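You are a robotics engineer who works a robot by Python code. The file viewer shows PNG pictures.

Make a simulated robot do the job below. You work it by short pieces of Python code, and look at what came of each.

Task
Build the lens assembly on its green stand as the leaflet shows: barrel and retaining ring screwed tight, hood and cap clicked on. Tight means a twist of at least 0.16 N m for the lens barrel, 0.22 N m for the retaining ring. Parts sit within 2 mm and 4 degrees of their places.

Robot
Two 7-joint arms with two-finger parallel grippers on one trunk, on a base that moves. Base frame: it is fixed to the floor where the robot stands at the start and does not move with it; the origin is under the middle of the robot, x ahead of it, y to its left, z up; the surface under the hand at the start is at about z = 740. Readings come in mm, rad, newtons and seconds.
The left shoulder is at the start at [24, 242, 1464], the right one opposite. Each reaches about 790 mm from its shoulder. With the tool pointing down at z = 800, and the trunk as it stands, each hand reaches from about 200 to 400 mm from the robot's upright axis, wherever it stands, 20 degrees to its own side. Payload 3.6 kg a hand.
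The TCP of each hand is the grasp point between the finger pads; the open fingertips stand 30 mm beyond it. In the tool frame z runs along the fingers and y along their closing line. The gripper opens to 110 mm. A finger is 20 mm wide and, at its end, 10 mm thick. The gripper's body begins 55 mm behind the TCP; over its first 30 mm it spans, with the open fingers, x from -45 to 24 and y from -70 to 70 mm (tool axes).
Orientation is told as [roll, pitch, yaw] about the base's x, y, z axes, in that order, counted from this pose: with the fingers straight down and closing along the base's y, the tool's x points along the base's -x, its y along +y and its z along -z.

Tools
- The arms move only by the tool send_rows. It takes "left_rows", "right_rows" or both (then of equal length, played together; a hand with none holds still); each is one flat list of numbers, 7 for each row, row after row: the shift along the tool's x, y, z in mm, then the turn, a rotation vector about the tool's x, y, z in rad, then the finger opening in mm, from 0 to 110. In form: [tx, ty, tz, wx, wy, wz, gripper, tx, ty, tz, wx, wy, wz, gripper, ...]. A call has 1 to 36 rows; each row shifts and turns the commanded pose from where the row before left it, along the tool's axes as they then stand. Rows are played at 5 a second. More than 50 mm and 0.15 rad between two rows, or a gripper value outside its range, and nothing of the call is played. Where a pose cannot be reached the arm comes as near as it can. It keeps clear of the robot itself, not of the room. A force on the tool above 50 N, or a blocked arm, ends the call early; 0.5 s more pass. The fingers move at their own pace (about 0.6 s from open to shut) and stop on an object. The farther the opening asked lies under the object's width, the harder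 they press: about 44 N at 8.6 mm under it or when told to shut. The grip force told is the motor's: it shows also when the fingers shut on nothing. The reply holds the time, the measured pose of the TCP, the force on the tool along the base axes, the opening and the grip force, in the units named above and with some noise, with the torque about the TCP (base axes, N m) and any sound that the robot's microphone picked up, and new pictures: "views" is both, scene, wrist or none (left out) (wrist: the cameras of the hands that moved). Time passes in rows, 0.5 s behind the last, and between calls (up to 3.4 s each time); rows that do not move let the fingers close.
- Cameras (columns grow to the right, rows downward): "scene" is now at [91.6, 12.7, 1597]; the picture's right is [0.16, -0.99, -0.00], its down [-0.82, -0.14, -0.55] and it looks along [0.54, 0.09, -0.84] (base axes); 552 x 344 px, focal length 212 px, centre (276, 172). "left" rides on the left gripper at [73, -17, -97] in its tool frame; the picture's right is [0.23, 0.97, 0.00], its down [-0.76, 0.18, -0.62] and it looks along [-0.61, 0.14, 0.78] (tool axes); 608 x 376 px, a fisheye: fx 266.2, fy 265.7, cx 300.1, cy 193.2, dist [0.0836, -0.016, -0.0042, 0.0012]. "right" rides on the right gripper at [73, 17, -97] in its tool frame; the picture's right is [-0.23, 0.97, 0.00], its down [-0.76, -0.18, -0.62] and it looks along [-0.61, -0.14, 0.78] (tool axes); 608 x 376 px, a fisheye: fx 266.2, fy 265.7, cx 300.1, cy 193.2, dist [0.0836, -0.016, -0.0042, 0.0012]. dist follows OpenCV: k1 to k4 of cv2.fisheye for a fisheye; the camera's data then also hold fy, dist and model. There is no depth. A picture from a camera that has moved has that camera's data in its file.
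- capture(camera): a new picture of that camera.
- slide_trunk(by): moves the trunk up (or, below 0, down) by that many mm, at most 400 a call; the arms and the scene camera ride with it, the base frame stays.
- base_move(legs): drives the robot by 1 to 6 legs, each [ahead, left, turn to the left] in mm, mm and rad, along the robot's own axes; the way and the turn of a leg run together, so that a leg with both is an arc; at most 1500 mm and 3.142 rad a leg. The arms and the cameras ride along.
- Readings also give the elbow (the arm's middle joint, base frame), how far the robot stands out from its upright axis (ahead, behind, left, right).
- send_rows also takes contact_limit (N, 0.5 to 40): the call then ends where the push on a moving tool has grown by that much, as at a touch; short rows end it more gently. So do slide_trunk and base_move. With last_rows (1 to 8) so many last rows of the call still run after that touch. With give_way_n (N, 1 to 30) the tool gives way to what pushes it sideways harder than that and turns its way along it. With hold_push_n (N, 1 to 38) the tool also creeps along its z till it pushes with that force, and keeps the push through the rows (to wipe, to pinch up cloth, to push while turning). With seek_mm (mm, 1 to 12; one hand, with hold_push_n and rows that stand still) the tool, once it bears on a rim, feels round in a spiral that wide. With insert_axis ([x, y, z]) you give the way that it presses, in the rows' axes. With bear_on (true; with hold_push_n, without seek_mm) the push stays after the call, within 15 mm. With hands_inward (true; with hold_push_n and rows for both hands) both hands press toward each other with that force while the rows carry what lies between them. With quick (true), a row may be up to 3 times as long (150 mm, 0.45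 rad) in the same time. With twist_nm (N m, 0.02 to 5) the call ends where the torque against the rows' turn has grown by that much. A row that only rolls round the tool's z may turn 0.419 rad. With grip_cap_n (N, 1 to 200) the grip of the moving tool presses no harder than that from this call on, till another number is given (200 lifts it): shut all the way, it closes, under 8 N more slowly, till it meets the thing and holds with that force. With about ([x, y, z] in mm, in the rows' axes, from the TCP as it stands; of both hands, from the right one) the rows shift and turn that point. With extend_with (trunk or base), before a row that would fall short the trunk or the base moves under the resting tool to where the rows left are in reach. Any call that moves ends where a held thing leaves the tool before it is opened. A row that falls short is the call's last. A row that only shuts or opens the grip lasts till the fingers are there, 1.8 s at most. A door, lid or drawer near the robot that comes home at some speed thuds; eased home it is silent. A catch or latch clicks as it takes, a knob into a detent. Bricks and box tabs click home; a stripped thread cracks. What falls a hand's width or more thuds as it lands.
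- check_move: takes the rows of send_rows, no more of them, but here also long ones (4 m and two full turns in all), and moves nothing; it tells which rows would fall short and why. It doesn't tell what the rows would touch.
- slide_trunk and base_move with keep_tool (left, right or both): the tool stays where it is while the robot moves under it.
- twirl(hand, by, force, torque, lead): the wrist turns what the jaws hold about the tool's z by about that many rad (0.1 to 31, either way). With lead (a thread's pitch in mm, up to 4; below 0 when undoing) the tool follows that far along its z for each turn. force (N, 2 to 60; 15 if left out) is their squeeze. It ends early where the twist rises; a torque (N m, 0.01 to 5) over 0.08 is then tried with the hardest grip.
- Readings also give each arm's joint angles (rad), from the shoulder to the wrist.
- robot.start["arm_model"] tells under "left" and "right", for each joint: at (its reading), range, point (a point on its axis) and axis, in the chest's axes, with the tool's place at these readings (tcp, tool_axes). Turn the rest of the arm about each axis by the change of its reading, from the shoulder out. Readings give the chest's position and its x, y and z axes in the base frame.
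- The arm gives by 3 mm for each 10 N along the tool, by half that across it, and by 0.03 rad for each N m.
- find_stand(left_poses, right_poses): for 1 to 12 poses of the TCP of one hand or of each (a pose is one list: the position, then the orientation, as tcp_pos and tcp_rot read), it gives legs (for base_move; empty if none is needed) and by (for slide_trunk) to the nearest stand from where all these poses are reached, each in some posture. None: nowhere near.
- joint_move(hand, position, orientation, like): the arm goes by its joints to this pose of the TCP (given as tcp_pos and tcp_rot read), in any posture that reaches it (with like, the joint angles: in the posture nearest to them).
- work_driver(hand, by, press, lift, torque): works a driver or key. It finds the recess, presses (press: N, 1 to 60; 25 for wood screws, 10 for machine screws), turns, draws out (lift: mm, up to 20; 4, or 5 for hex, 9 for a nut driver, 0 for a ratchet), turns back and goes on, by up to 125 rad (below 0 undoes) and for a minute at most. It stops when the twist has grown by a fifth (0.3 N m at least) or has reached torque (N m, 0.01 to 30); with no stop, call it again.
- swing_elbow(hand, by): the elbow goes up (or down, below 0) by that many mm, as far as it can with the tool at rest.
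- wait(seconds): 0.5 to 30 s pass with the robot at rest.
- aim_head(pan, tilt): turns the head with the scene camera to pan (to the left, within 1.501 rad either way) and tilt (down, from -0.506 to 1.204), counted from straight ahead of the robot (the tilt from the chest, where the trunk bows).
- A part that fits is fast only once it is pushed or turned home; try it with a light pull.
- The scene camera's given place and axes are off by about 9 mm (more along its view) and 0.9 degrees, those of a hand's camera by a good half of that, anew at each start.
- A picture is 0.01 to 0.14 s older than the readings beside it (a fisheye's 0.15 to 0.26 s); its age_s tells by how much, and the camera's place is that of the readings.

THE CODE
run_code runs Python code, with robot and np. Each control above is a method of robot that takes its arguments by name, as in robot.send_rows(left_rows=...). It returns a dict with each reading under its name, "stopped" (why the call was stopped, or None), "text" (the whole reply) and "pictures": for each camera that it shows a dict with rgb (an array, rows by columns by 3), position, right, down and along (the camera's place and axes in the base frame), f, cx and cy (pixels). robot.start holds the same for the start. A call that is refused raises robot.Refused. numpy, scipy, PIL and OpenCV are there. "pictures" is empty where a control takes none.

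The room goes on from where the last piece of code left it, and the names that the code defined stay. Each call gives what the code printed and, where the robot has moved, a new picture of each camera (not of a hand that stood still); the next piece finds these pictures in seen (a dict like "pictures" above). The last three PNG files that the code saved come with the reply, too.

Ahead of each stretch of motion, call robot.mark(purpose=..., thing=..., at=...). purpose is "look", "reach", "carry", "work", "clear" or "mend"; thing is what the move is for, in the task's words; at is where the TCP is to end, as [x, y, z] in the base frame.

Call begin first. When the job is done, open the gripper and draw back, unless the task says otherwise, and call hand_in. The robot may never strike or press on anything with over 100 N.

Request:
begin()

```text
The code runs in /workdir/runs/start0.
clock: 0.0
left_tcp_pos: [430.5, 237.8, 1077.9]
left_tcp_rot: [0.001, 0.001, 0.0]
left_force: [0.5, -0.8, -0.1]
left_moment: [0.0, 0.01, -0.01]
left_opening: 110.0
left_grasp_force: 0.2
left_joint angles: [0.354, -0.119, 0.105, 1.648, 0.908, -2.604, 0.944]
left_elbow: [157.5, 209.6, 1182.6]
right_tcp_pos: [390.8, -128.6, 1021.1]
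right_tcp_rot: [0.0, 0.002, 0.0]
right_force: [-0.4, 1.5, -0.8]
right_moment: [0.0, 0.0, 0.02]
right_opening: 110.1
right_grasp_force: 0.1
right_joint angles: [1.26, 0.471, -1.967, 1.609, -2.265, 1.248, -2.199]
right_elbow: [296.0, -358.3, 1363.0]
trunk travel left (down, up): [-578.0, 185.0]
robot x, y, heading: [0.8, -0.5, -0.001]
stands out: [489.0, 270.0, 307.0, 433.0]
chest position: [4.2, 0.8, 1464.1]
chest axes: [[0.9999, 0.0, -0.0103], [0.0, 1.0, 0.0], [0.0103, 0.0, 0.9999]]
head pan, tilt: [0.166, 0.99]
at 0 s; pictures: scene, right, left
```

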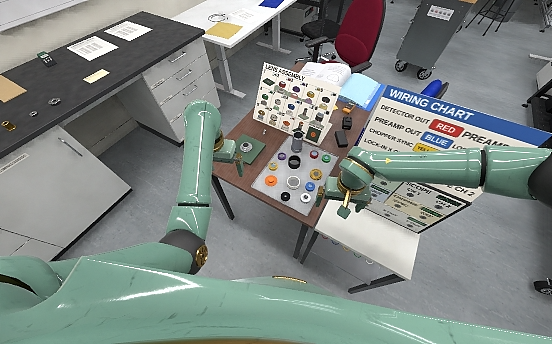

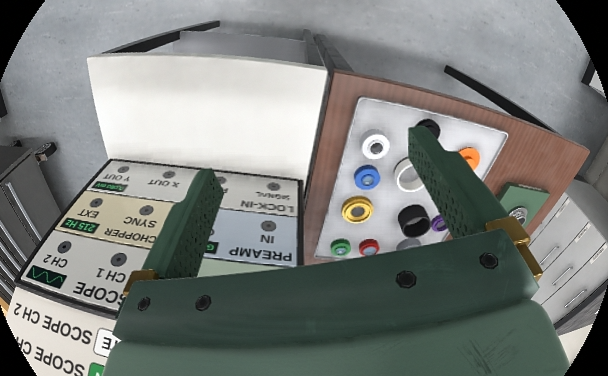

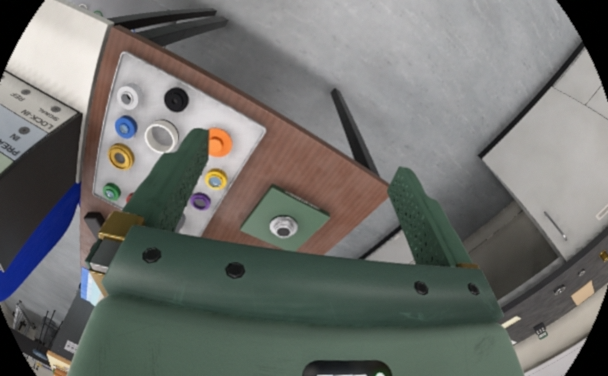

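```python
from PIL import Image
import cv2, json
S=robot.start
print(S.keys())
for k,p in S['pictures'].items():
    print(k,{a:(b if a!='rgb' else b.shape) for a,b in p.items()})
def crop(p,box,s,name):
    im=p['rgb'] if isinstance(p,dict) else p
    x0,y0,x1,y1=box
    Image.fromarray(np.asarray(im).astype(np.uint8)).crop(box).resize((int((x1-x0)*s),int((y1-y0)*s)),Image.LANCZOS).save(name)
crop(S['pictures']['scene'],(200,50,380,230),6,'a.png')
crop(S['pictures']['scene'],(245,55,345,155),10,'b.png')
print(S['arm_model'])
```

```text
dict_keys(['stopped', 'text', 'clock', 'left_tcp_pos', 'left_tcp_rot', 'left_force', 'left_moment', 'left_opening', 'left_grasp_force', 'left_joint angles', 'left_elbow', 'right_tcp_pos', 'right_tcp_rot', 'right_force', 'right_moment', 'right_opening', 'right_grasp_force', 'right_joint angles', 'right_elbow', 'trunk travel left (down, up)', 'robot x, y, heading', 'stands out', 'chest position', 'chest axes', 'head pan, tilt', 'pictures', 'arm_model'])
scene {'position': array([  91.6,   12.7, 1597. ]), 'right': array([ 1.644e-01, -9.864e-01, -1.000e-04]), 'down': array([-0.8247, -0.1374, -0.5487]), 'along': array([ 0.5412,  0.0903, -0.836 ]), 'f': 211.8, 'cx': 276.0, 'cy': 172.0, 'age_s': 0.041, 'rgb': (344, 552, 3)}
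right {'position': array([ 317. , -112.4, 1120.3]), 'right': array([0.2286, 0.9735, 0.0024]), 'down': array([ 0.7629, -0.1807,  0.6208]), 'along': array([ 0.6048, -0.1401, -0.7839]), 'f': 266.2, 'cx': 300.1, 'cy': 193.2, 'fy': 265.7, 'dist': array([ 0.0836, -0.016 , -0.0042,  0.0012]), 'model': 'fisheye', 'age_s': 0.215, 'rgb': (376, 608, 3)}
left {'position': array([ 357.3,  219.8, 1176.2]), 'right': array([-0.2281,  0.9737, -0.0013]), 'down': array([0.761 , 0.1791, 0.6235]), 'along': array([ 0.6072,  0.1413, -0.7818]), 'f': 266.2, 'cx': 300.1, 'cy': 193.2, 'fy': 265.7, 'dist': array([ 0.0836, -0.016 , -0.0042,  0.0012]), 'model': 'fisheye', 'age_s': 0.217, 'rgb': (376, 608, 3)}
{'left': {'at': [0.35343, -0.11938, 0.10559, 1.64759, 0.9067, -2.60421, 0.9437], 'range': [[-1.15192, 2.96706], [-0.40143, 2.56563], [-2.56563, 2.56563], [0.03491, 2.51327], [-2.86234, 2.86234], [-2.86234, 2.86234], [-3.00197, 3.00197]], 'point': [[19.4, 173.7, 0.3], [19.4, 241.7, 0.2], [51.6, 230.6, -86.9], [154.1, 207.6, -280.6], [249.9, 214.9, -269.8], [427.7, 237.1, -190.8], [428.3, 237.1, -245.8]], 'axis': [[0.0, -1.0, 0.0], [0.938, 0.0, 0.3465], [-0.3441, 0.1191, 0.9314], [0.0578, -0.9874, 0.1476], [-0.908, -0.1135, -0.4033], [-0.7063, -0.5082, 0.4929], [-0.0103, -0.0001, 0.9999]], 'slides': [False, False, False, False, False, False, False], 'tcp': [429.7, 237.1, -380.8], 'tool_axes': [[-1.0, 0.0, -0.0103], [0.0, 1.0, 0.0001], [0.0103, 0.0001, -0.9999]]}, 'right': {'at': [1.25978, 0.47054, -1.96646, 1.60954, -2.26544, 1.24791, -2.19842], 'range': [[-1.15192, 2.96706], [-0.40143, 2.56563], [-2.56563, 2.56563], [0.03491, 2.51327], [-2.86234, 2.86234], [-2.86234, 2.86234], [-3.00197, 3.00197]], 'point': [[19.4, -173.7, 0.3], [19.4, -241.7, 0.3], [98.9, -284.1, -25.2], [292.4, -359.2, -99.1],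 [340.2, -294.1, -152.2], [388.7, -129.7, -247.0], [389.2, -129.6, -302.0]], 'axis': [[0.0, -1.0, 0.0], [-0.3056, 0.0, -0.9522], [0.8486, -0.4534, -0.2724], [0.4484, 0.3435, 0.8252], [0.2475, 0.8394, -0.4839], [-0.6961, 0.5097, -0.5056], [0.0093, 0.0022, -1.0]], 'slides': [False, False, False, False, False, False, False], 'tcp': [390.5, -129.3, -437.0], 'tool_axes': [[-1.0, 0.0002, -0.0093], [0.0002, 1.0, 0.0022], [0.0093, 0.0022, -1.0]]}}
at 0 s; pictures: a.png, b.png
```

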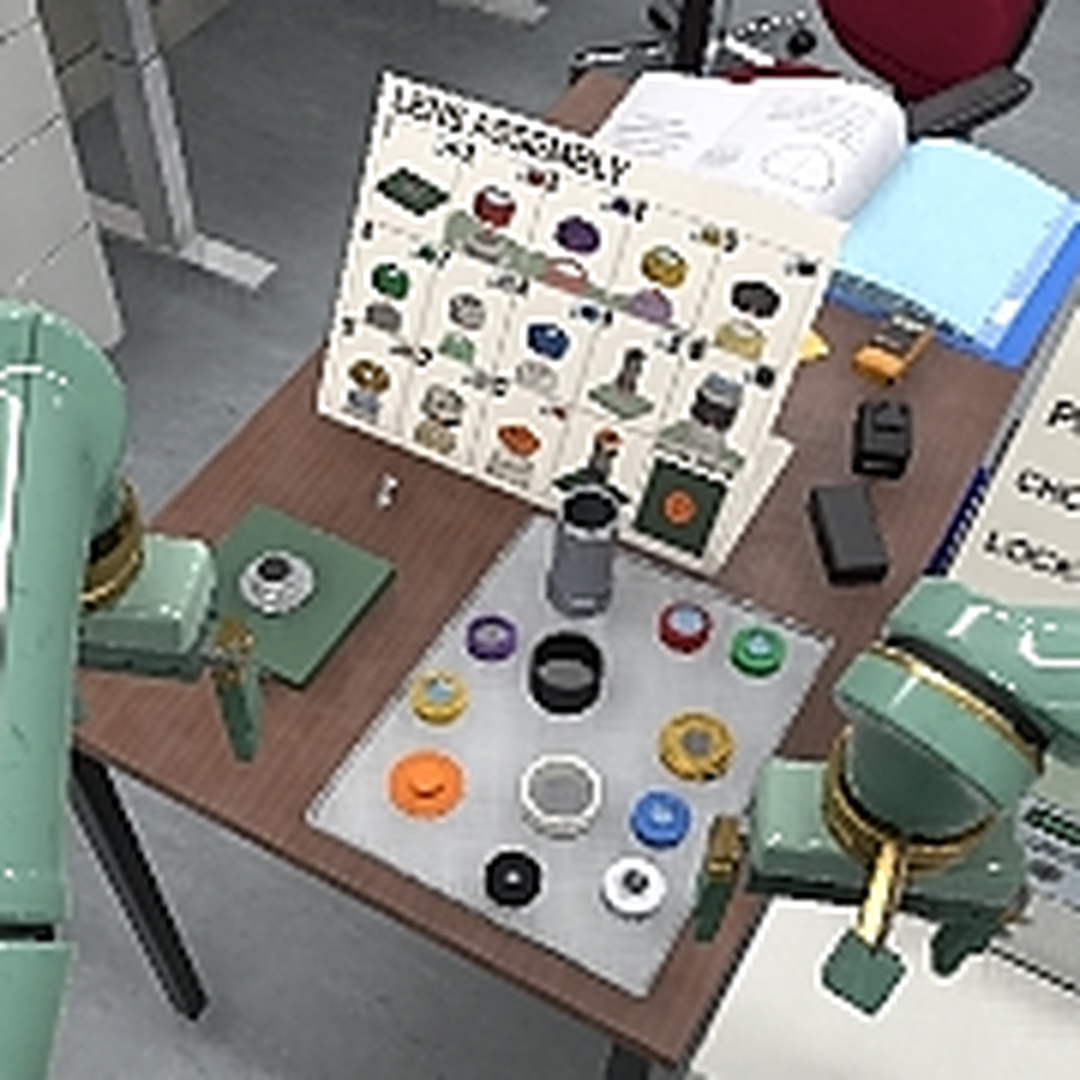

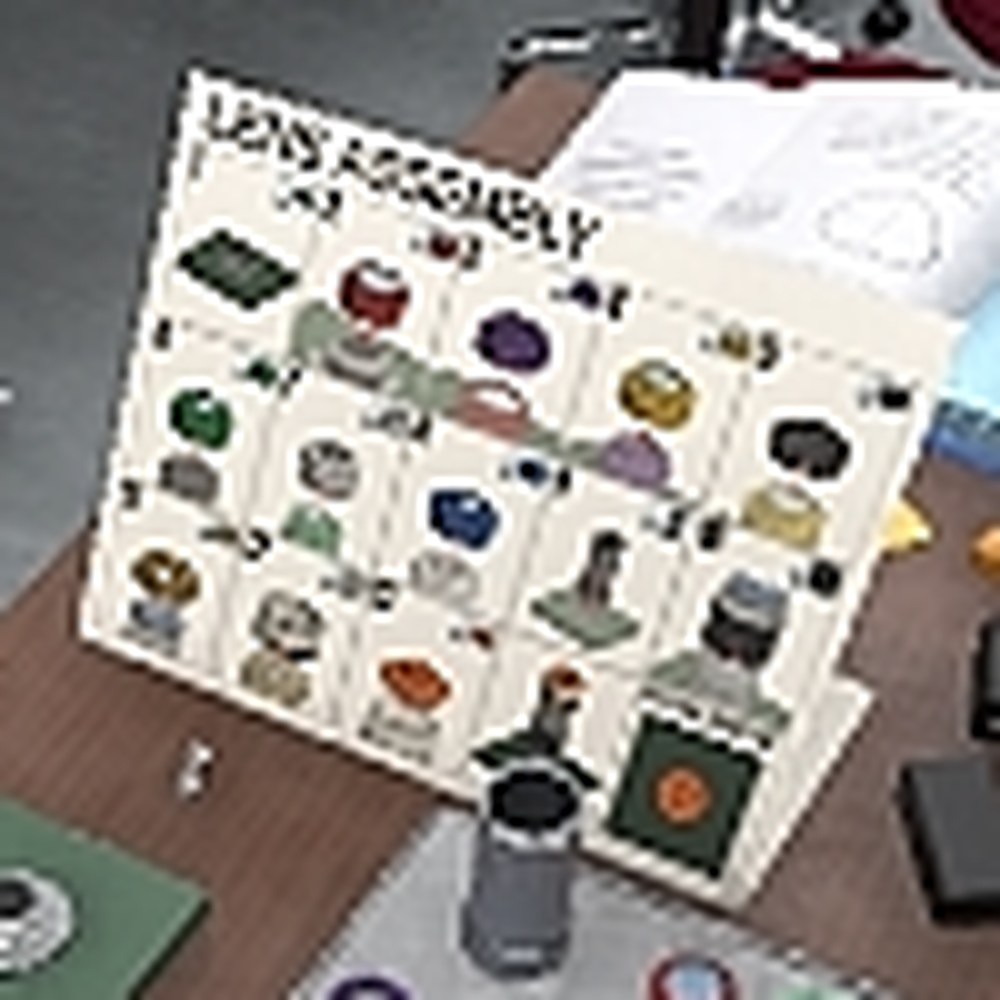

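```python
from scipy.spatial.transform import Rotation as Rot
def ray(p,u,v):
    if 'dist' in p:
        K=np.array([[p['f'],0,p['cx']],[0,p['fy'],p['cy']],[0,0,1]])
        x=(u-p['cx'])/p['f']; y=(v-p['cy'])/p['fy']; td=np.hypot(x,y); k=p['dist']; t=td
        for _ in range(20):
            t-= (t*(1+k[0]*t**2+k[1]*t**4+k[2]*t**6+k[3]*t**8)-td)/(1+3*k[0]*t**2+5*k[1]*t**4+7*k[2]*t**6+9*k[3]*t**8)
        s=np.sin(t)/max(td,1e-9)
        d=np.array([x*s,y*s,np.cos(t)])
    else:
        d=np.array([(u-p['cx'])/p['f'],(v-p['cy'])/p['f'],1.0]); d/=np.linalg.norm(d)
    return d[0]*np.asarray(p['right'])+d[1]*np.asarray(p['down'])+d[2]*np.asarray(p['along'])
def onz(p,u,v,z):
    d=ray(p,u,v); o=np.asarray(p['position']); return o+d*(z-o[2])/d[2]
def proj(p,X):
    X=np.atleast_2d(np.asarray(X,float))-np.asarray(p['position'])
    c=np.stack([X@np.asarray(p['right']),X@np.asarray(p['down']),X@np.asarray(p['along'])],1)
    if 'dist' in p:
        r=np.hypot(c[:,0],c[:,1]); t=np.arctan2(r,c[:,2]); k=p['dist']
        td=t*(1+k[0]*t**2+k[1]*t**4+k[2]*t**6+k[3]*t**8); s=td/np.maximum(r,1e-9)
        return np.stack([p['cx']+p['f']*c[:,0]*s,p['cy']+p['fy']*c[:,1]*s],1)
    return np.stack([p['cx']+p['f']*c[:,0]/c[:,2],p['cy']+p['f']*c[:,1]/c[:,2]],1)
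def tri(obs):
    A=np.zeros((3,3));b=np.zeros(3)
    for p,u,v in obs:
        d=ray(p,u,v);M=np.eye(3)-np.outer(d,d);A+=M;b+=M@np.asarray(p['position'])
    X=np.linalg.solve(A,b)
    return X,[np.round(proj(p,X)[0]-[u,v],1) for p,u,v in obs]
P0=S['pictures']
sc=P0['scene']
def a2s(x,y): return (200+x/6-0.5,50+y/6-0.5)
pts={'tbl_nl':(75,740),'tbl_nr':(680,1065),'mat_nl':(305,820),'mat_nr':(645,997),'mat_fr':(835,640),'mat_fl':(535,515),'leaf_bl':(320,410),'leaf_br':(710,575),'stand':(275,585),'st1':(260,503),'st2':(397,565),'st3':(300,685),
'purple':(491,640),'yellow':(438,700),'orange':(426,785),'blacksm':(513,880),'white':(634,885),'blue':(661,820),'gold':(696,748),'green':(756,652),'red':(684,628),'blackbig':(566,680),'cream':(561,795),'grey':(580,590)}
for k,(x,y) in pts.items(): print(k,np.round(onz(sc,*a2s(x,y),745)))
crop(P0['right'],(300,70,580,280),4,'a.png')
crop(P0['left'],(80,30,360,260),4,'b.png')
```

```text
tbl_nl [588. 407. 745.]
tbl_nr [401. -89. 745.]
mat_nl [547. 209. 745.]
mat_nr [446. -61. 745.]
mat_fr [ 790. -192.  745.]
mat_fl [889.  76. 745.]
leaf_bl [991. 298. 745.]
leaf_br [844. -84. 745.]
stand [771. 288. 745.]
st1 [863. 325. 745.]
st2 [811. 188. 745.]
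st3 [670. 242. 745.]
purple [742.  94. 745.]
yellow [674. 127. 745.]
orange [593. 122. 745.]
blacksm [522.  44. 745.]
white [533. -46. 745.]
blue [592. -61. 745.]
gold [662. -84. 745.]
green [ 766. -127.  745.]
red [782. -66. 745.]
blackbig [711.  27. 745.]
cream [601.  17. 745.]
grey [809.  26. 745.]
at 0 s; pictures: a.png, b.png
```

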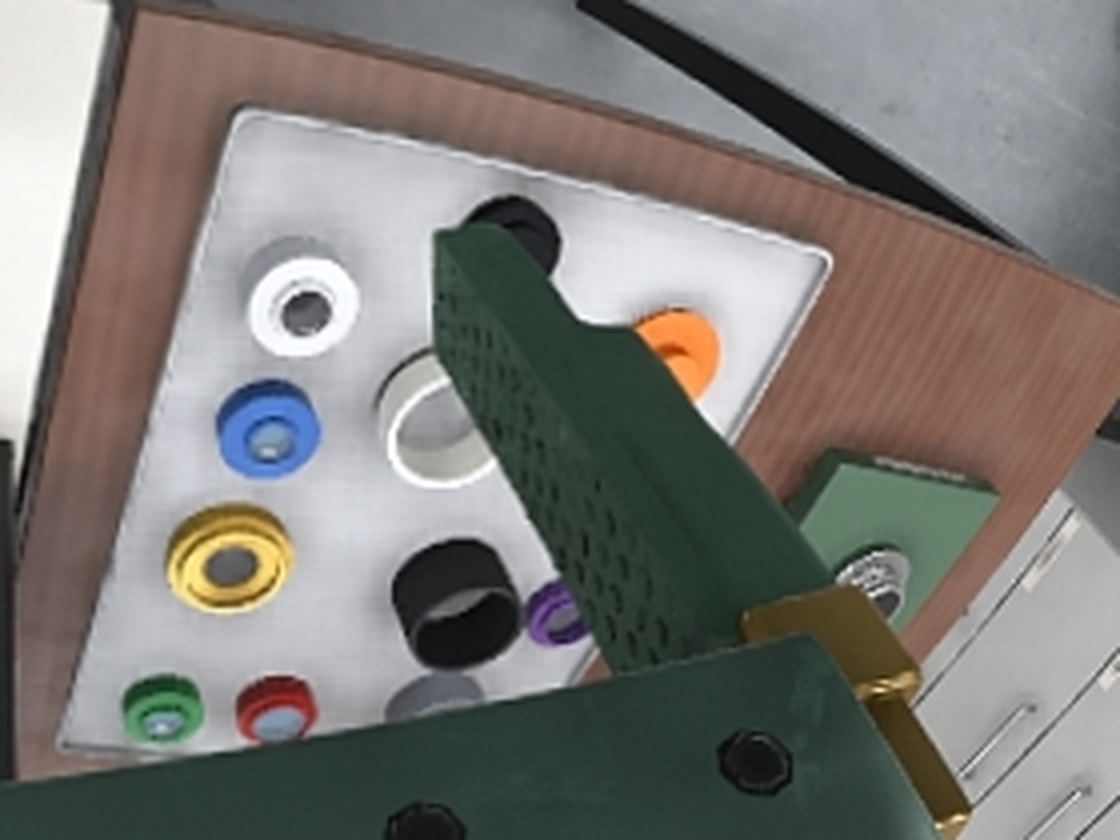

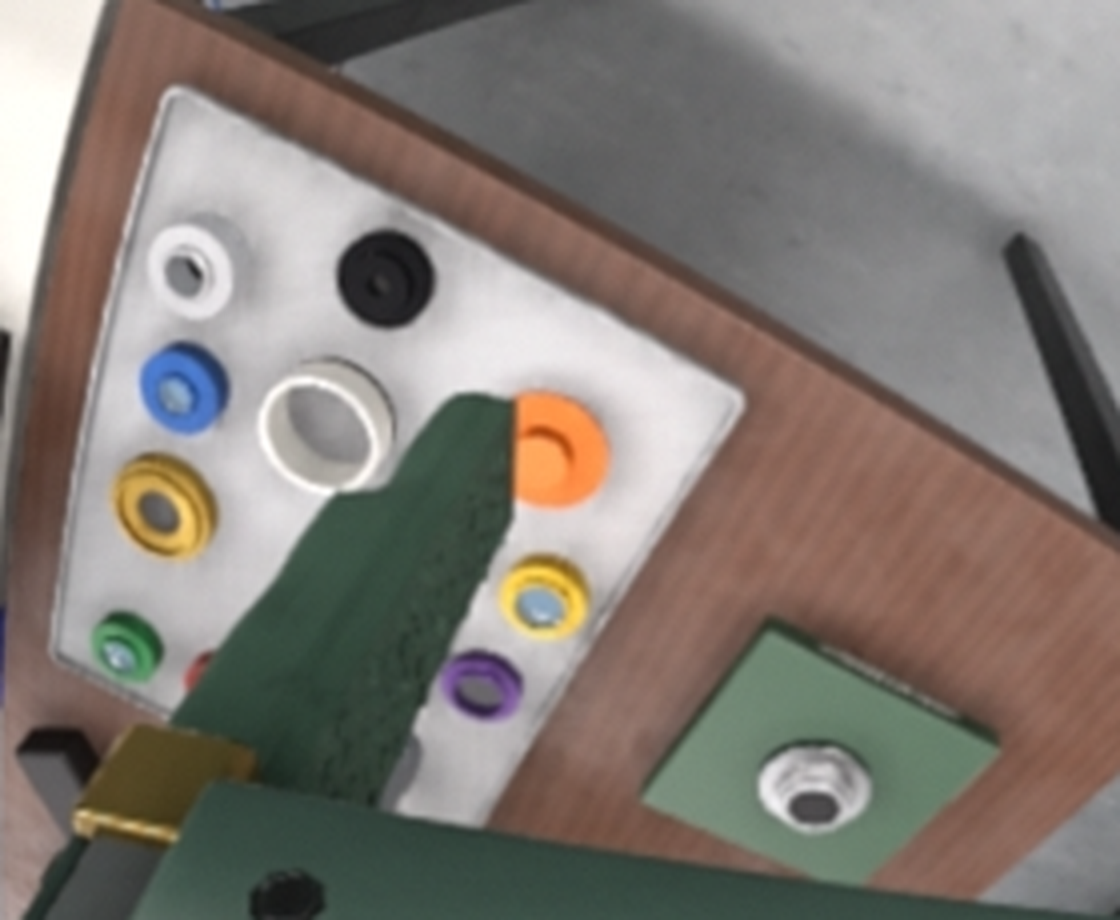

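```python
R0=P0['right'];L0=P0['left']
def r2(x,y): return (300+x/4-0.5,70+y/4-0.5)
def l2(x,y): return (80+x/4-0.5,30+y/4-0.5)
for n,s,r,l in [('mat_nl',(305,820),(832,258),(745,400)),('mat_nr',(645,997),(238,106),(172,88)),('mat_fr',(835,640),(58,748),(50,655)),('tbl_nr',(680,1060),(135,8),None),('white',(636,882),(305,312),(186,272)),('blue',(663,816),(270,440),(175,395)),('gold',(697,743),(231,566),(160,512)),('green',(758,645),(160,722),(118,656)),('st3',(300,682),(835,462),(772,628)),('mount',(273,568),(882,603),(813,806))]:
    obs=[(sc,*a2s(*s)),(R0,*r2(*r))]+([(L0,*l2(*l))] if l else [])
    X,e=tri(obs);print(n,np.round(X),e)
for n,(u,v) in {'cab1':(131,190),'cab2':(60,250),'cab3':(180,145),'cab4':(219,110),'leg_nl':(232,219),'leg_nr':(297,257),'base':(288,277)}.items(): print(n,np.round(onz(sc,u,v,0)))
for n,(u,v) in {'bench1':(0,150),'bench2':(204,32)}.items(): print(n,np.round(onz(sc,u,v,900)))
crop(sc,(0,0,552,344),2.5,'a.png')
```

```text
mat_nl [553. 207. 754.] [array([ 0.5, -2. ]), array([-0. , -0.8]), array([ 1.3, -4.5])]
mat_nr [452. -59. 748.] [array([-0.3, -1.7]), array([-1.8,  2. ]), array([ 1.2, -5.4])]
mat_fr [ 788. -190.  754.] [array([-0. , -0.9]), array([0.2, 2.1]), array([ 0.5, -3.7])]
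tbl_nr [405. -87. 752.] [array([-0.1, -0.6]), array([-0.9, -1.4])]
white [530. -44. 768.] [array([-0.1, -1.3]), array([-0.8,  0.9]), array([ 0.6, -4. ])]
blue [593. -61. 762.] [array([ 0.1, -1.5]), array([-0.1,  1.2]), array([ 0.7, -4.6])]
gold [665. -83. 758.] [array([ 0.2, -1.3]), array([0.4, 1.2]), array([ 0.5, -4. ])]
green [ 766. -128.  763.] [array([ 0.6, -1.1]), array([1.5, 1.6]), array([ 0.6, -4.1])]
st3 [672. 238. 758.] [array([ 0.5, -1.2]), array([ 0.7, -0.6]), array([ 0.6, -2.6])]
mount [757. 278. 790.] [array([ 0.6, -0.7]), array([0.9, 0.7]), array([ 0.9, -2.5])]
cab1 [ 740. 1377.    0.]
cab2 [ 199. 1622.    0.]
cab3 [1284. 1170.    0.]
cab4 [1838.  949.    0.]
leg_nl [632. 454.   0.]
leg_nr [434. -82.   0.]
base [296. -36.   0.]
bench1 [ 461. 1257.  900.]
bench2 [1609.  773.  900.]
at 0 s; pictures: a.png
```

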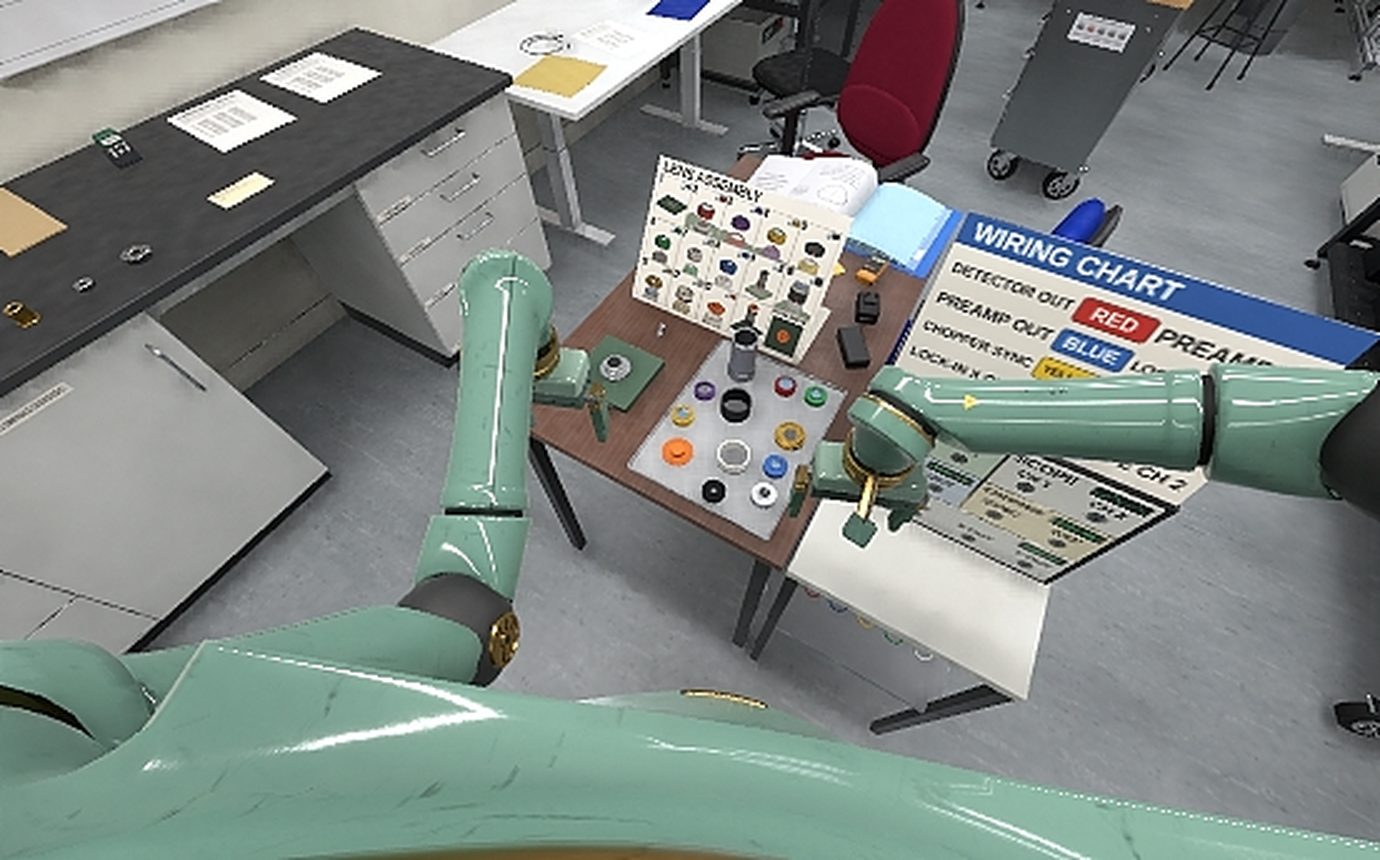

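```python
for yaw in (-0.36,0.2,0.8):
    rp=[[782,-66,785,0,0,yaw],[766,-127,785,0,0,yaw],[530,-44,785,0,0,yaw],[522,44,785,0,0,yaw],[790,26,900,0,0,yaw],[757,278,800,0,0,yaw],[757,278,1020,0,0,yaw],[593,122,785,0,0,yaw]]
    lp=[[750,350,790,0,0,-0.36]]
    for kw in (dict(right_poses=rp),dict(right_poses=rp,left_poses=lp),dict(left_poses=rp)):
        try:
            r=robot.find_stand(**kw);print(yaw,list(kw),r['text'])
        except Exception as e: print(e)
```

```text
-0.36 ['right_poses'] legs: [[375.0, 300.0, 0.0]]
by: -200.0
-0.36 ['right_poses', 'left_poses'] legs: [[375.0, 300.0, 0.0]]
by: -200.0
-0.36 ['left_poses'] legs: [[150.0, 75.0, 0.0], [0.0, 0.0, -0.524]]
by: -400.0
0.2 ['right_poses'] legs: [[375.0, 300.0, 0.0]]
by: -200.0
0.2 ['right_poses', 'left_poses'] legs: [[375.0, 300.0, 0.0]]
by: -200.0
0.2 ['left_poses'] legs: [[150.0, 75.0, 0.0], [0.0, 0.0, -0.524]]
by: -400.0
0.8 ['right_poses'] legs: [[375.0, 300.0, 0.0]]
by: -200.0
0.8 ['right_poses', 'left_poses'] legs: [[375.0, 300.0, 0.0]]
by: -200.0
0.8 ['left_poses'] legs: [[150.0, 75.0, 0.0], [0.0, 0.0, -0.524]]
by: -400.0
at 0 s; pictures: scene
```

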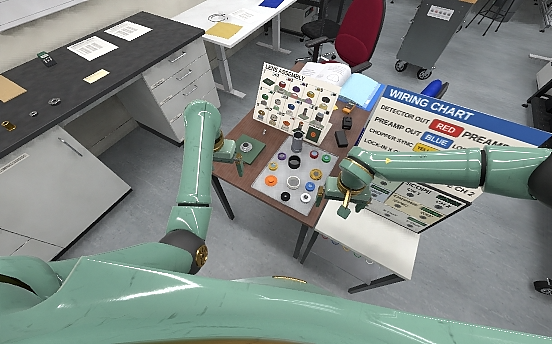

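```python
U=np.array([0.936,-0.353,0]);V=np.array([0.353,0.936,0])
def uvz(X): return np.round([X@U,X@V,X[2]])
for n,s,r in [('panel_fr',(418,233),(107,160)),('panel_br',(472,203),(14,284))]:
    X,e=tri([(sc,*s),(R0,*r)]);print(n,np.round(X),uvz(X),e)
d=ray(sc,554,135);o=sc['position'];t=(X@V-o@V)/(d@V);T=o+t*d;print('chart top right',T,uvz(T))
print('top left',onz(sc,387,85,T[2]))
# leaflet top left from its left edge
bl=onz(sc,*a2s(320,410),750)
d=ray(sc,*a2s(385,72));t=(bl@V-o@V)/(d@V);T=o+t*d;print('leaf tl',T,uvz(T),uvz(bl))
```

```text
panel_fr [ 443. -505.  754.] [ 592. -316.  754.] [array([-0.1,  0. ]), array([-0.2,  0.1])]
panel_br [ 452. -516. 1022.] [ 605. -324. 1022.] [array([-0.1, -0.2]), array([-0.3, -0.4])]
chart top right [ 513.03860394 -539.3960309  1250.75956311] [ 671. -324. 1251.]
top left [ 639.37689782 -197.20636754 1250.75956311]
leaf tl [1117.93037612  246.82360971 1010.44354475] [ 959.  626. 1010.] [818. 626. 750.]
at 0 s; pictures: none, as the robot has not moved
```

```python
print(onz(L0,388,186,745),uvz(onz(L0,388,186,745)))
robot.mark(purpose="reach",thing="tray of lens parts",at=[391,-129,1021])
r=robot.slide_trunk(by=-270,keep_tool='right')
print(r['text'])
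```

```text
[631.52564837 471.62719422 745.        ] [425. 664. 745.]
clock: 4.5
left_tcp_pos: [430.9, 236.4, 809.2]
left_tcp_rot: [0.001, 0.001, 0.0]
left_force: [0.9, -1.2, -0.9]
left_moment: [-0.01, 0.04, -0.01]
left_opening: 110.0
left_grasp_force: 0.1
left_joint angles: [0.353, -0.171, 0.127, 1.852, 0.99, -2.763, 1.018]
left_elbow: [165.1, 193.6, 898.2]
right_tcp_pos: [390.1, -130.0, 1024.3]
right_tcp_rot: [0.002, 0.0, 0.0]
right_force: [0.6, -0.6, 0.2]
right_moment: [-0.02, 0.01, -0.05]
right_opening: 110.1
right_grasp_force: 0.1
right_joint angles: [1.925, 0.665, -1.731, 2.143, -1.984, 1.751, -2.224]
right_elbow: [328.2, -411.4, 1243.2]
trunk travel left (down, up): [-308.0, 455.0]
robot x, y, heading: [0.8, -0.5, -0.001]
stands out: [489.0, 270.0, 307.0, 477.0]
chest position: [51.6, 0.7, 1195.4]
chest axes: [[0.99, 0.0, -0.1409], [0.0, 1.0, 0.0], [0.1409, 0.0, 0.99]]
head pan, tilt: [0.166, 0.99]
at 4 s; pictures: scene, left
```

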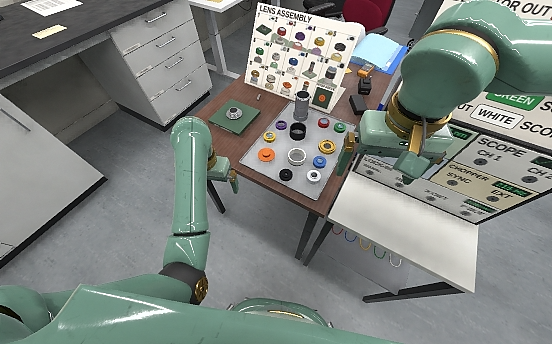

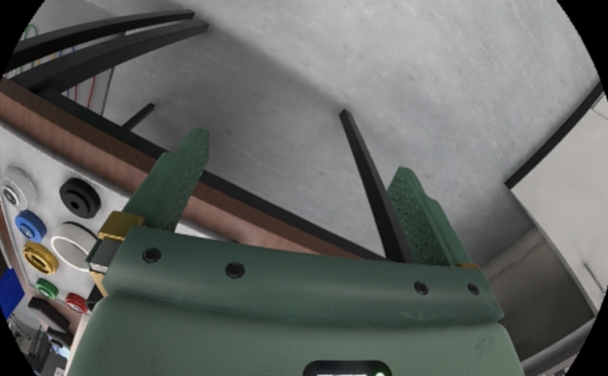

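```python
last=r
def cap(cam,n=4):
    ps=[robot.capture(camera=cam) for _ in range(n)]
    p=dict(ps[-1]['pictures'][cam])
    p['rgb']=np.mean([q['pictures'][cam]['rgb'].astype(float) for q in ps],0).round().astype(np.uint8)
    for k in ('position','right','down','along'): p[k]=np.mean([q['pictures'][cam][k] for q in ps],0)
    p['raw']=ps[-1]
    return p
s1=cap('scene',6); l1=cap('left',3); r1=cap('right',3)
print(s1['raw']['text'],list(s1['raw']))
crop(s1,(235,0,375,120),9,'a.png')
crop(s1,(190,70,380,230),6,'b.png')
print(onz(s1,222,212,0),onz(l1,344,112,0),onz(L0,335,90,0))
AM=S['arm_model']
def fk(hand,q,rd):
    m=AM[hand];R=np.eye(3);t=np.zeros(3);pts=[]
    for i in range(7):
        a=np.array(m['axis'][i]);a/=np.linalg.norm(a);p=np.array(m['point'][i])
        pts.append(R@p+t)
        Ri=Rot.from_rotvec(a*(q[i]-m['at'][i])).as_matrix()
        t=t+R@(p-Ri@p);R=R@Ri
    C=np.array(rd['chest axes']).T;c=np.array(rd['chest position'])
    return C@(R@np.array(m['tcp'])+t)+c, C@R@np.array(m['tool_axes']).T, np.array(pts)@C.T+c
print(fk('right',r['right_joint angles'],r))
```

```text
taken ['stopped', 'text', 'taken', 'pictures']
[6.36496128e+02 4.57978960e+02 2.27373675e-13] [660.95497532 450.6682926    0.        ] [660.98462732 449.34937345   0.        ]
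(array([ 390.3411063 , -128.86417913, 1025.26695851]), array([[-1.00001954e+00,  5.21293944e-04, -8.68118824e-05],
       [ 5.00610269e-04,  9.99997942e-01,  2.95572355e-03],
       [ 8.78516404e-05,  2.95362055e-03, -1.00001770e+00]]), array([[  70.84827   , -173.        , 1192.96354   ],
       [  70.84827   , -241.        , 1192.96354   ],
       [ 142.89569921, -298.73409418, 1208.58230542],
       [ 329.15747145, -410.90789669, 1244.15425024],
       [ 368.26203742, -322.77517789, 1237.38354363],
       [ 390.32514145, -129.40805807, 1215.27064318],
       [ 390.30832802, -129.26618874, 1160.26976292]]))
at 4 s; pictures: a.png, b.png
```

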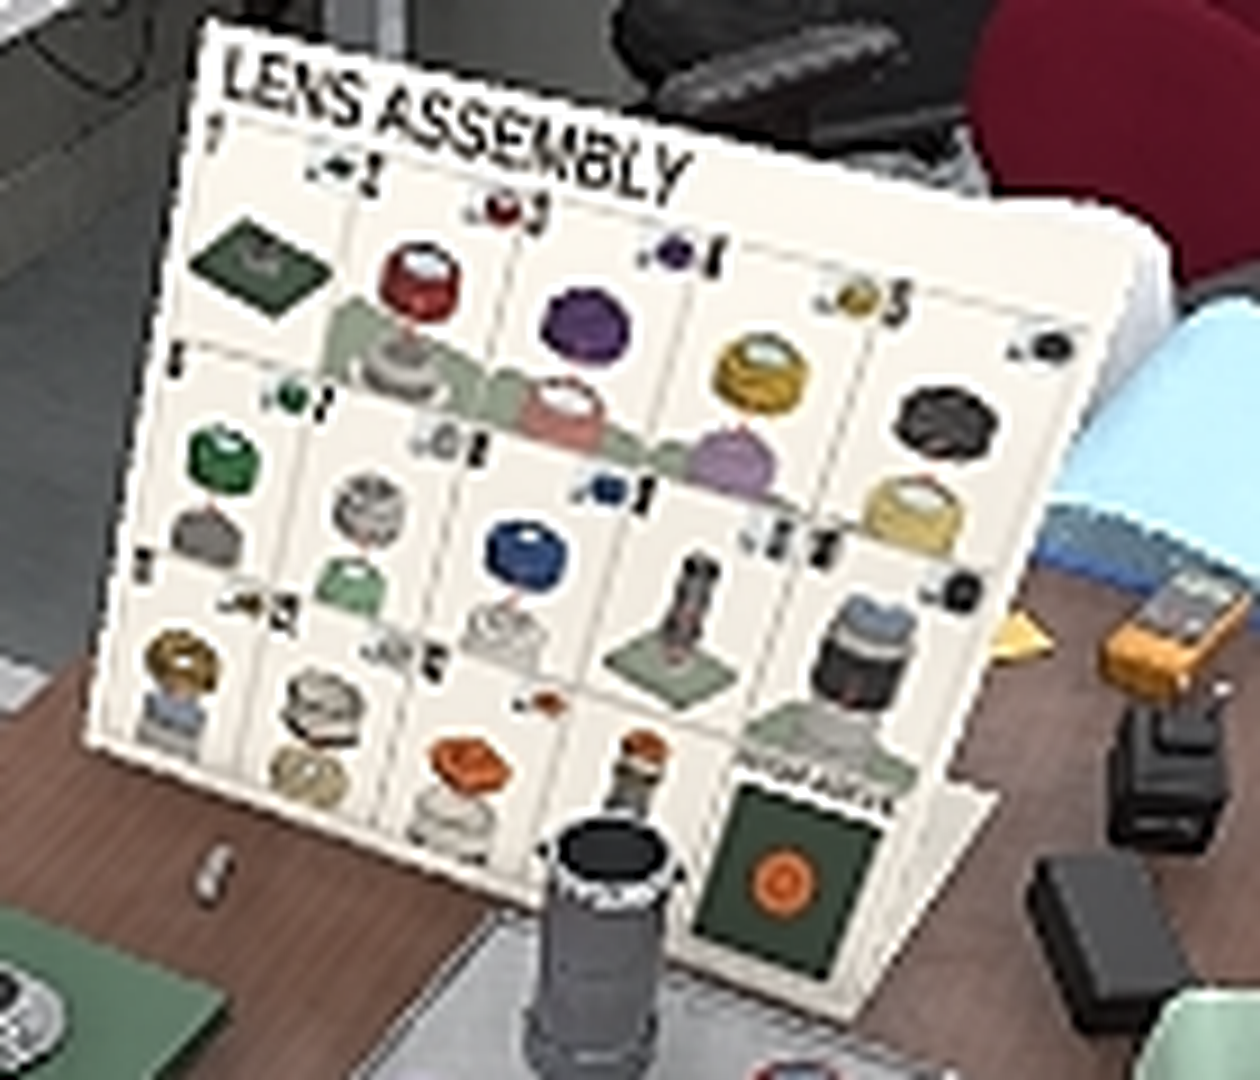

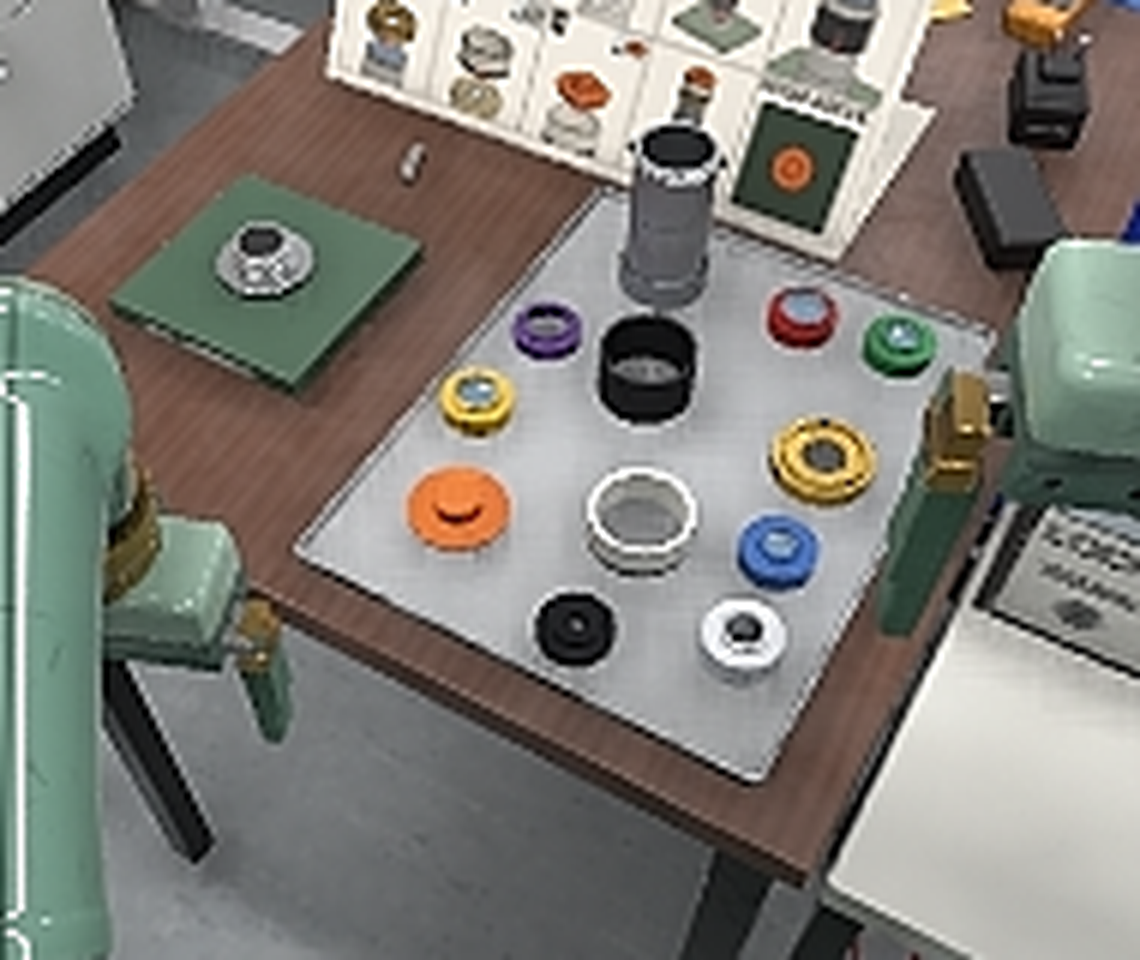

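```python
crop(sc,(350,75,480,175),7,'a.png')
crop(s1,(422,0,552,140),6,'b.png')
X,e=tri([(sc,429,119),(s1,548,5)]);print(X,uvz(X),e)
```

```text
[ 585.08306315 -319.70183028 1199.99106838] [ 660.  -93. 1200.] [array([-0.7, -0.4]), array([1.7, 0.4])]
at 4 s; pictures: a.png, b.png
```

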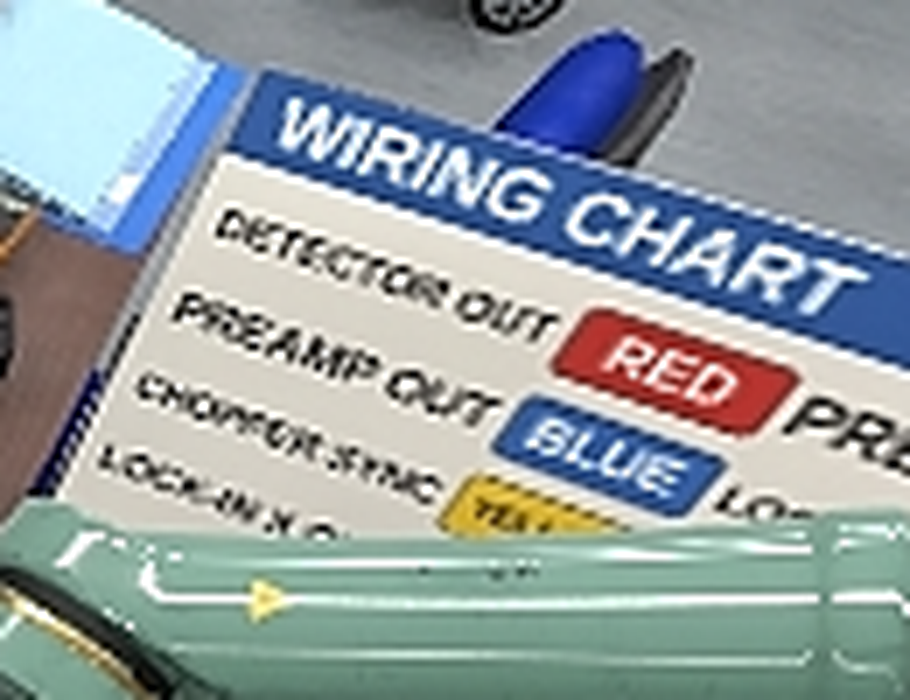

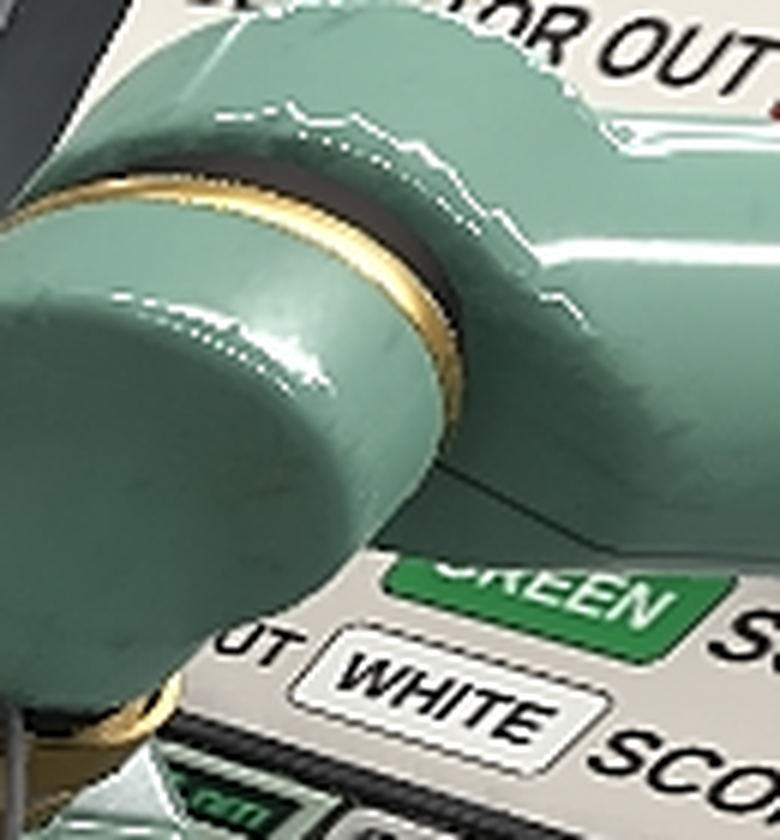

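```python
robot.mark(purpose="reach",thing="tray of lens parts and green stand",at=[670,295,1024])
r=robot.base_move(legs=[[280,425,0]])
last=r
print(r['text'])
```

```text
clock: 9.3
left_tcp_pos: [712.1, 682.1, 809.7]
left_tcp_rot: [-0.001, 0.001, 0.007]
left_force: [0.2, 0.2, -0.7]
left_moment: [0.02, -0.02, 0.01]
left_opening: 110.0
left_grasp_force: 0.0
left_joint angles: [0.344, -0.077, 0.049, 1.852, 1.159, -2.817, 1.178]
left_elbow: [442.1, 663.2, 894.4]
right_tcp_pos: [676.3, 314.9, 1022.5]
right_tcp_rot: [0.002, 0.002, 0.008]
right_force: [0.5, -0.6, -0.8]
right_moment: [0.0, 0.01, 0.02]
right_opening: 110.1
right_grasp_force: 0.0
right_joint angles: [1.923, 0.665, -1.733, 2.142, -1.984, 1.751, -2.225]
right_elbow: [615.0, 32.8, 1239.2]
trunk travel left (down, up): [-308.0, 456.0]
robot x, y, heading: [286.4, 446.3, 0.007]
stands out: [486.0, 283.0, 307.0, 477.0]
chest position: [334.7, 442.0, 1195.3]
chest axes: [[0.99, 0.0077, -0.1409], [-0.0077, 1.0, 0.0003], [0.1409, 0.0007, 0.99]]
head pan, tilt: [0.166, 0.99]
at 9 s; pictures: scene, right, left
```

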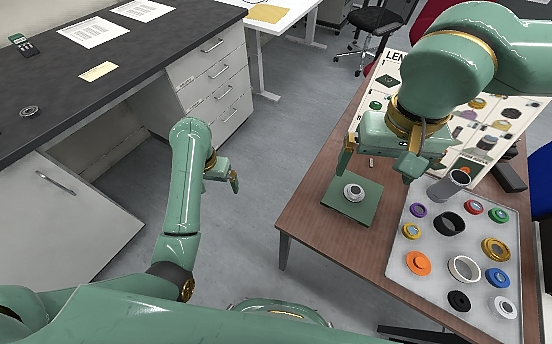

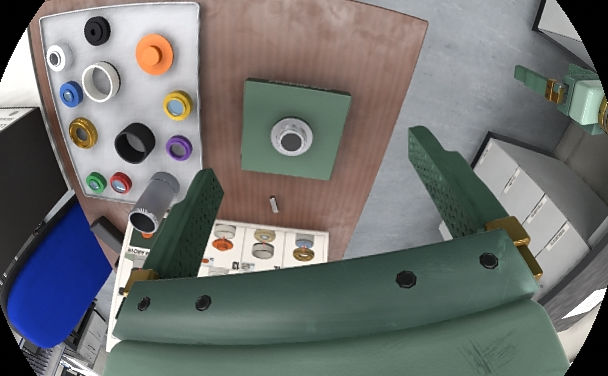

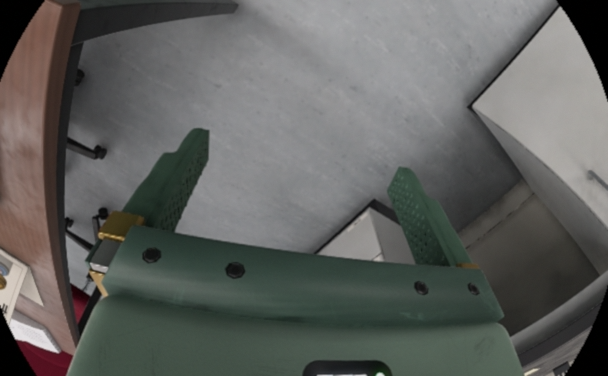

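```python
s2=cap('scene',4); r2p=cap('right',5)
crop(r2p,(30,0,230,240),5.5,'a.png')
crop(r2p,(230,65,360,195),8,'b.png')
crop(s2,(310,150,540,344),5.5,'c.png')
```

```text
at 9 s; pictures: a.png, b.png, c.png
```

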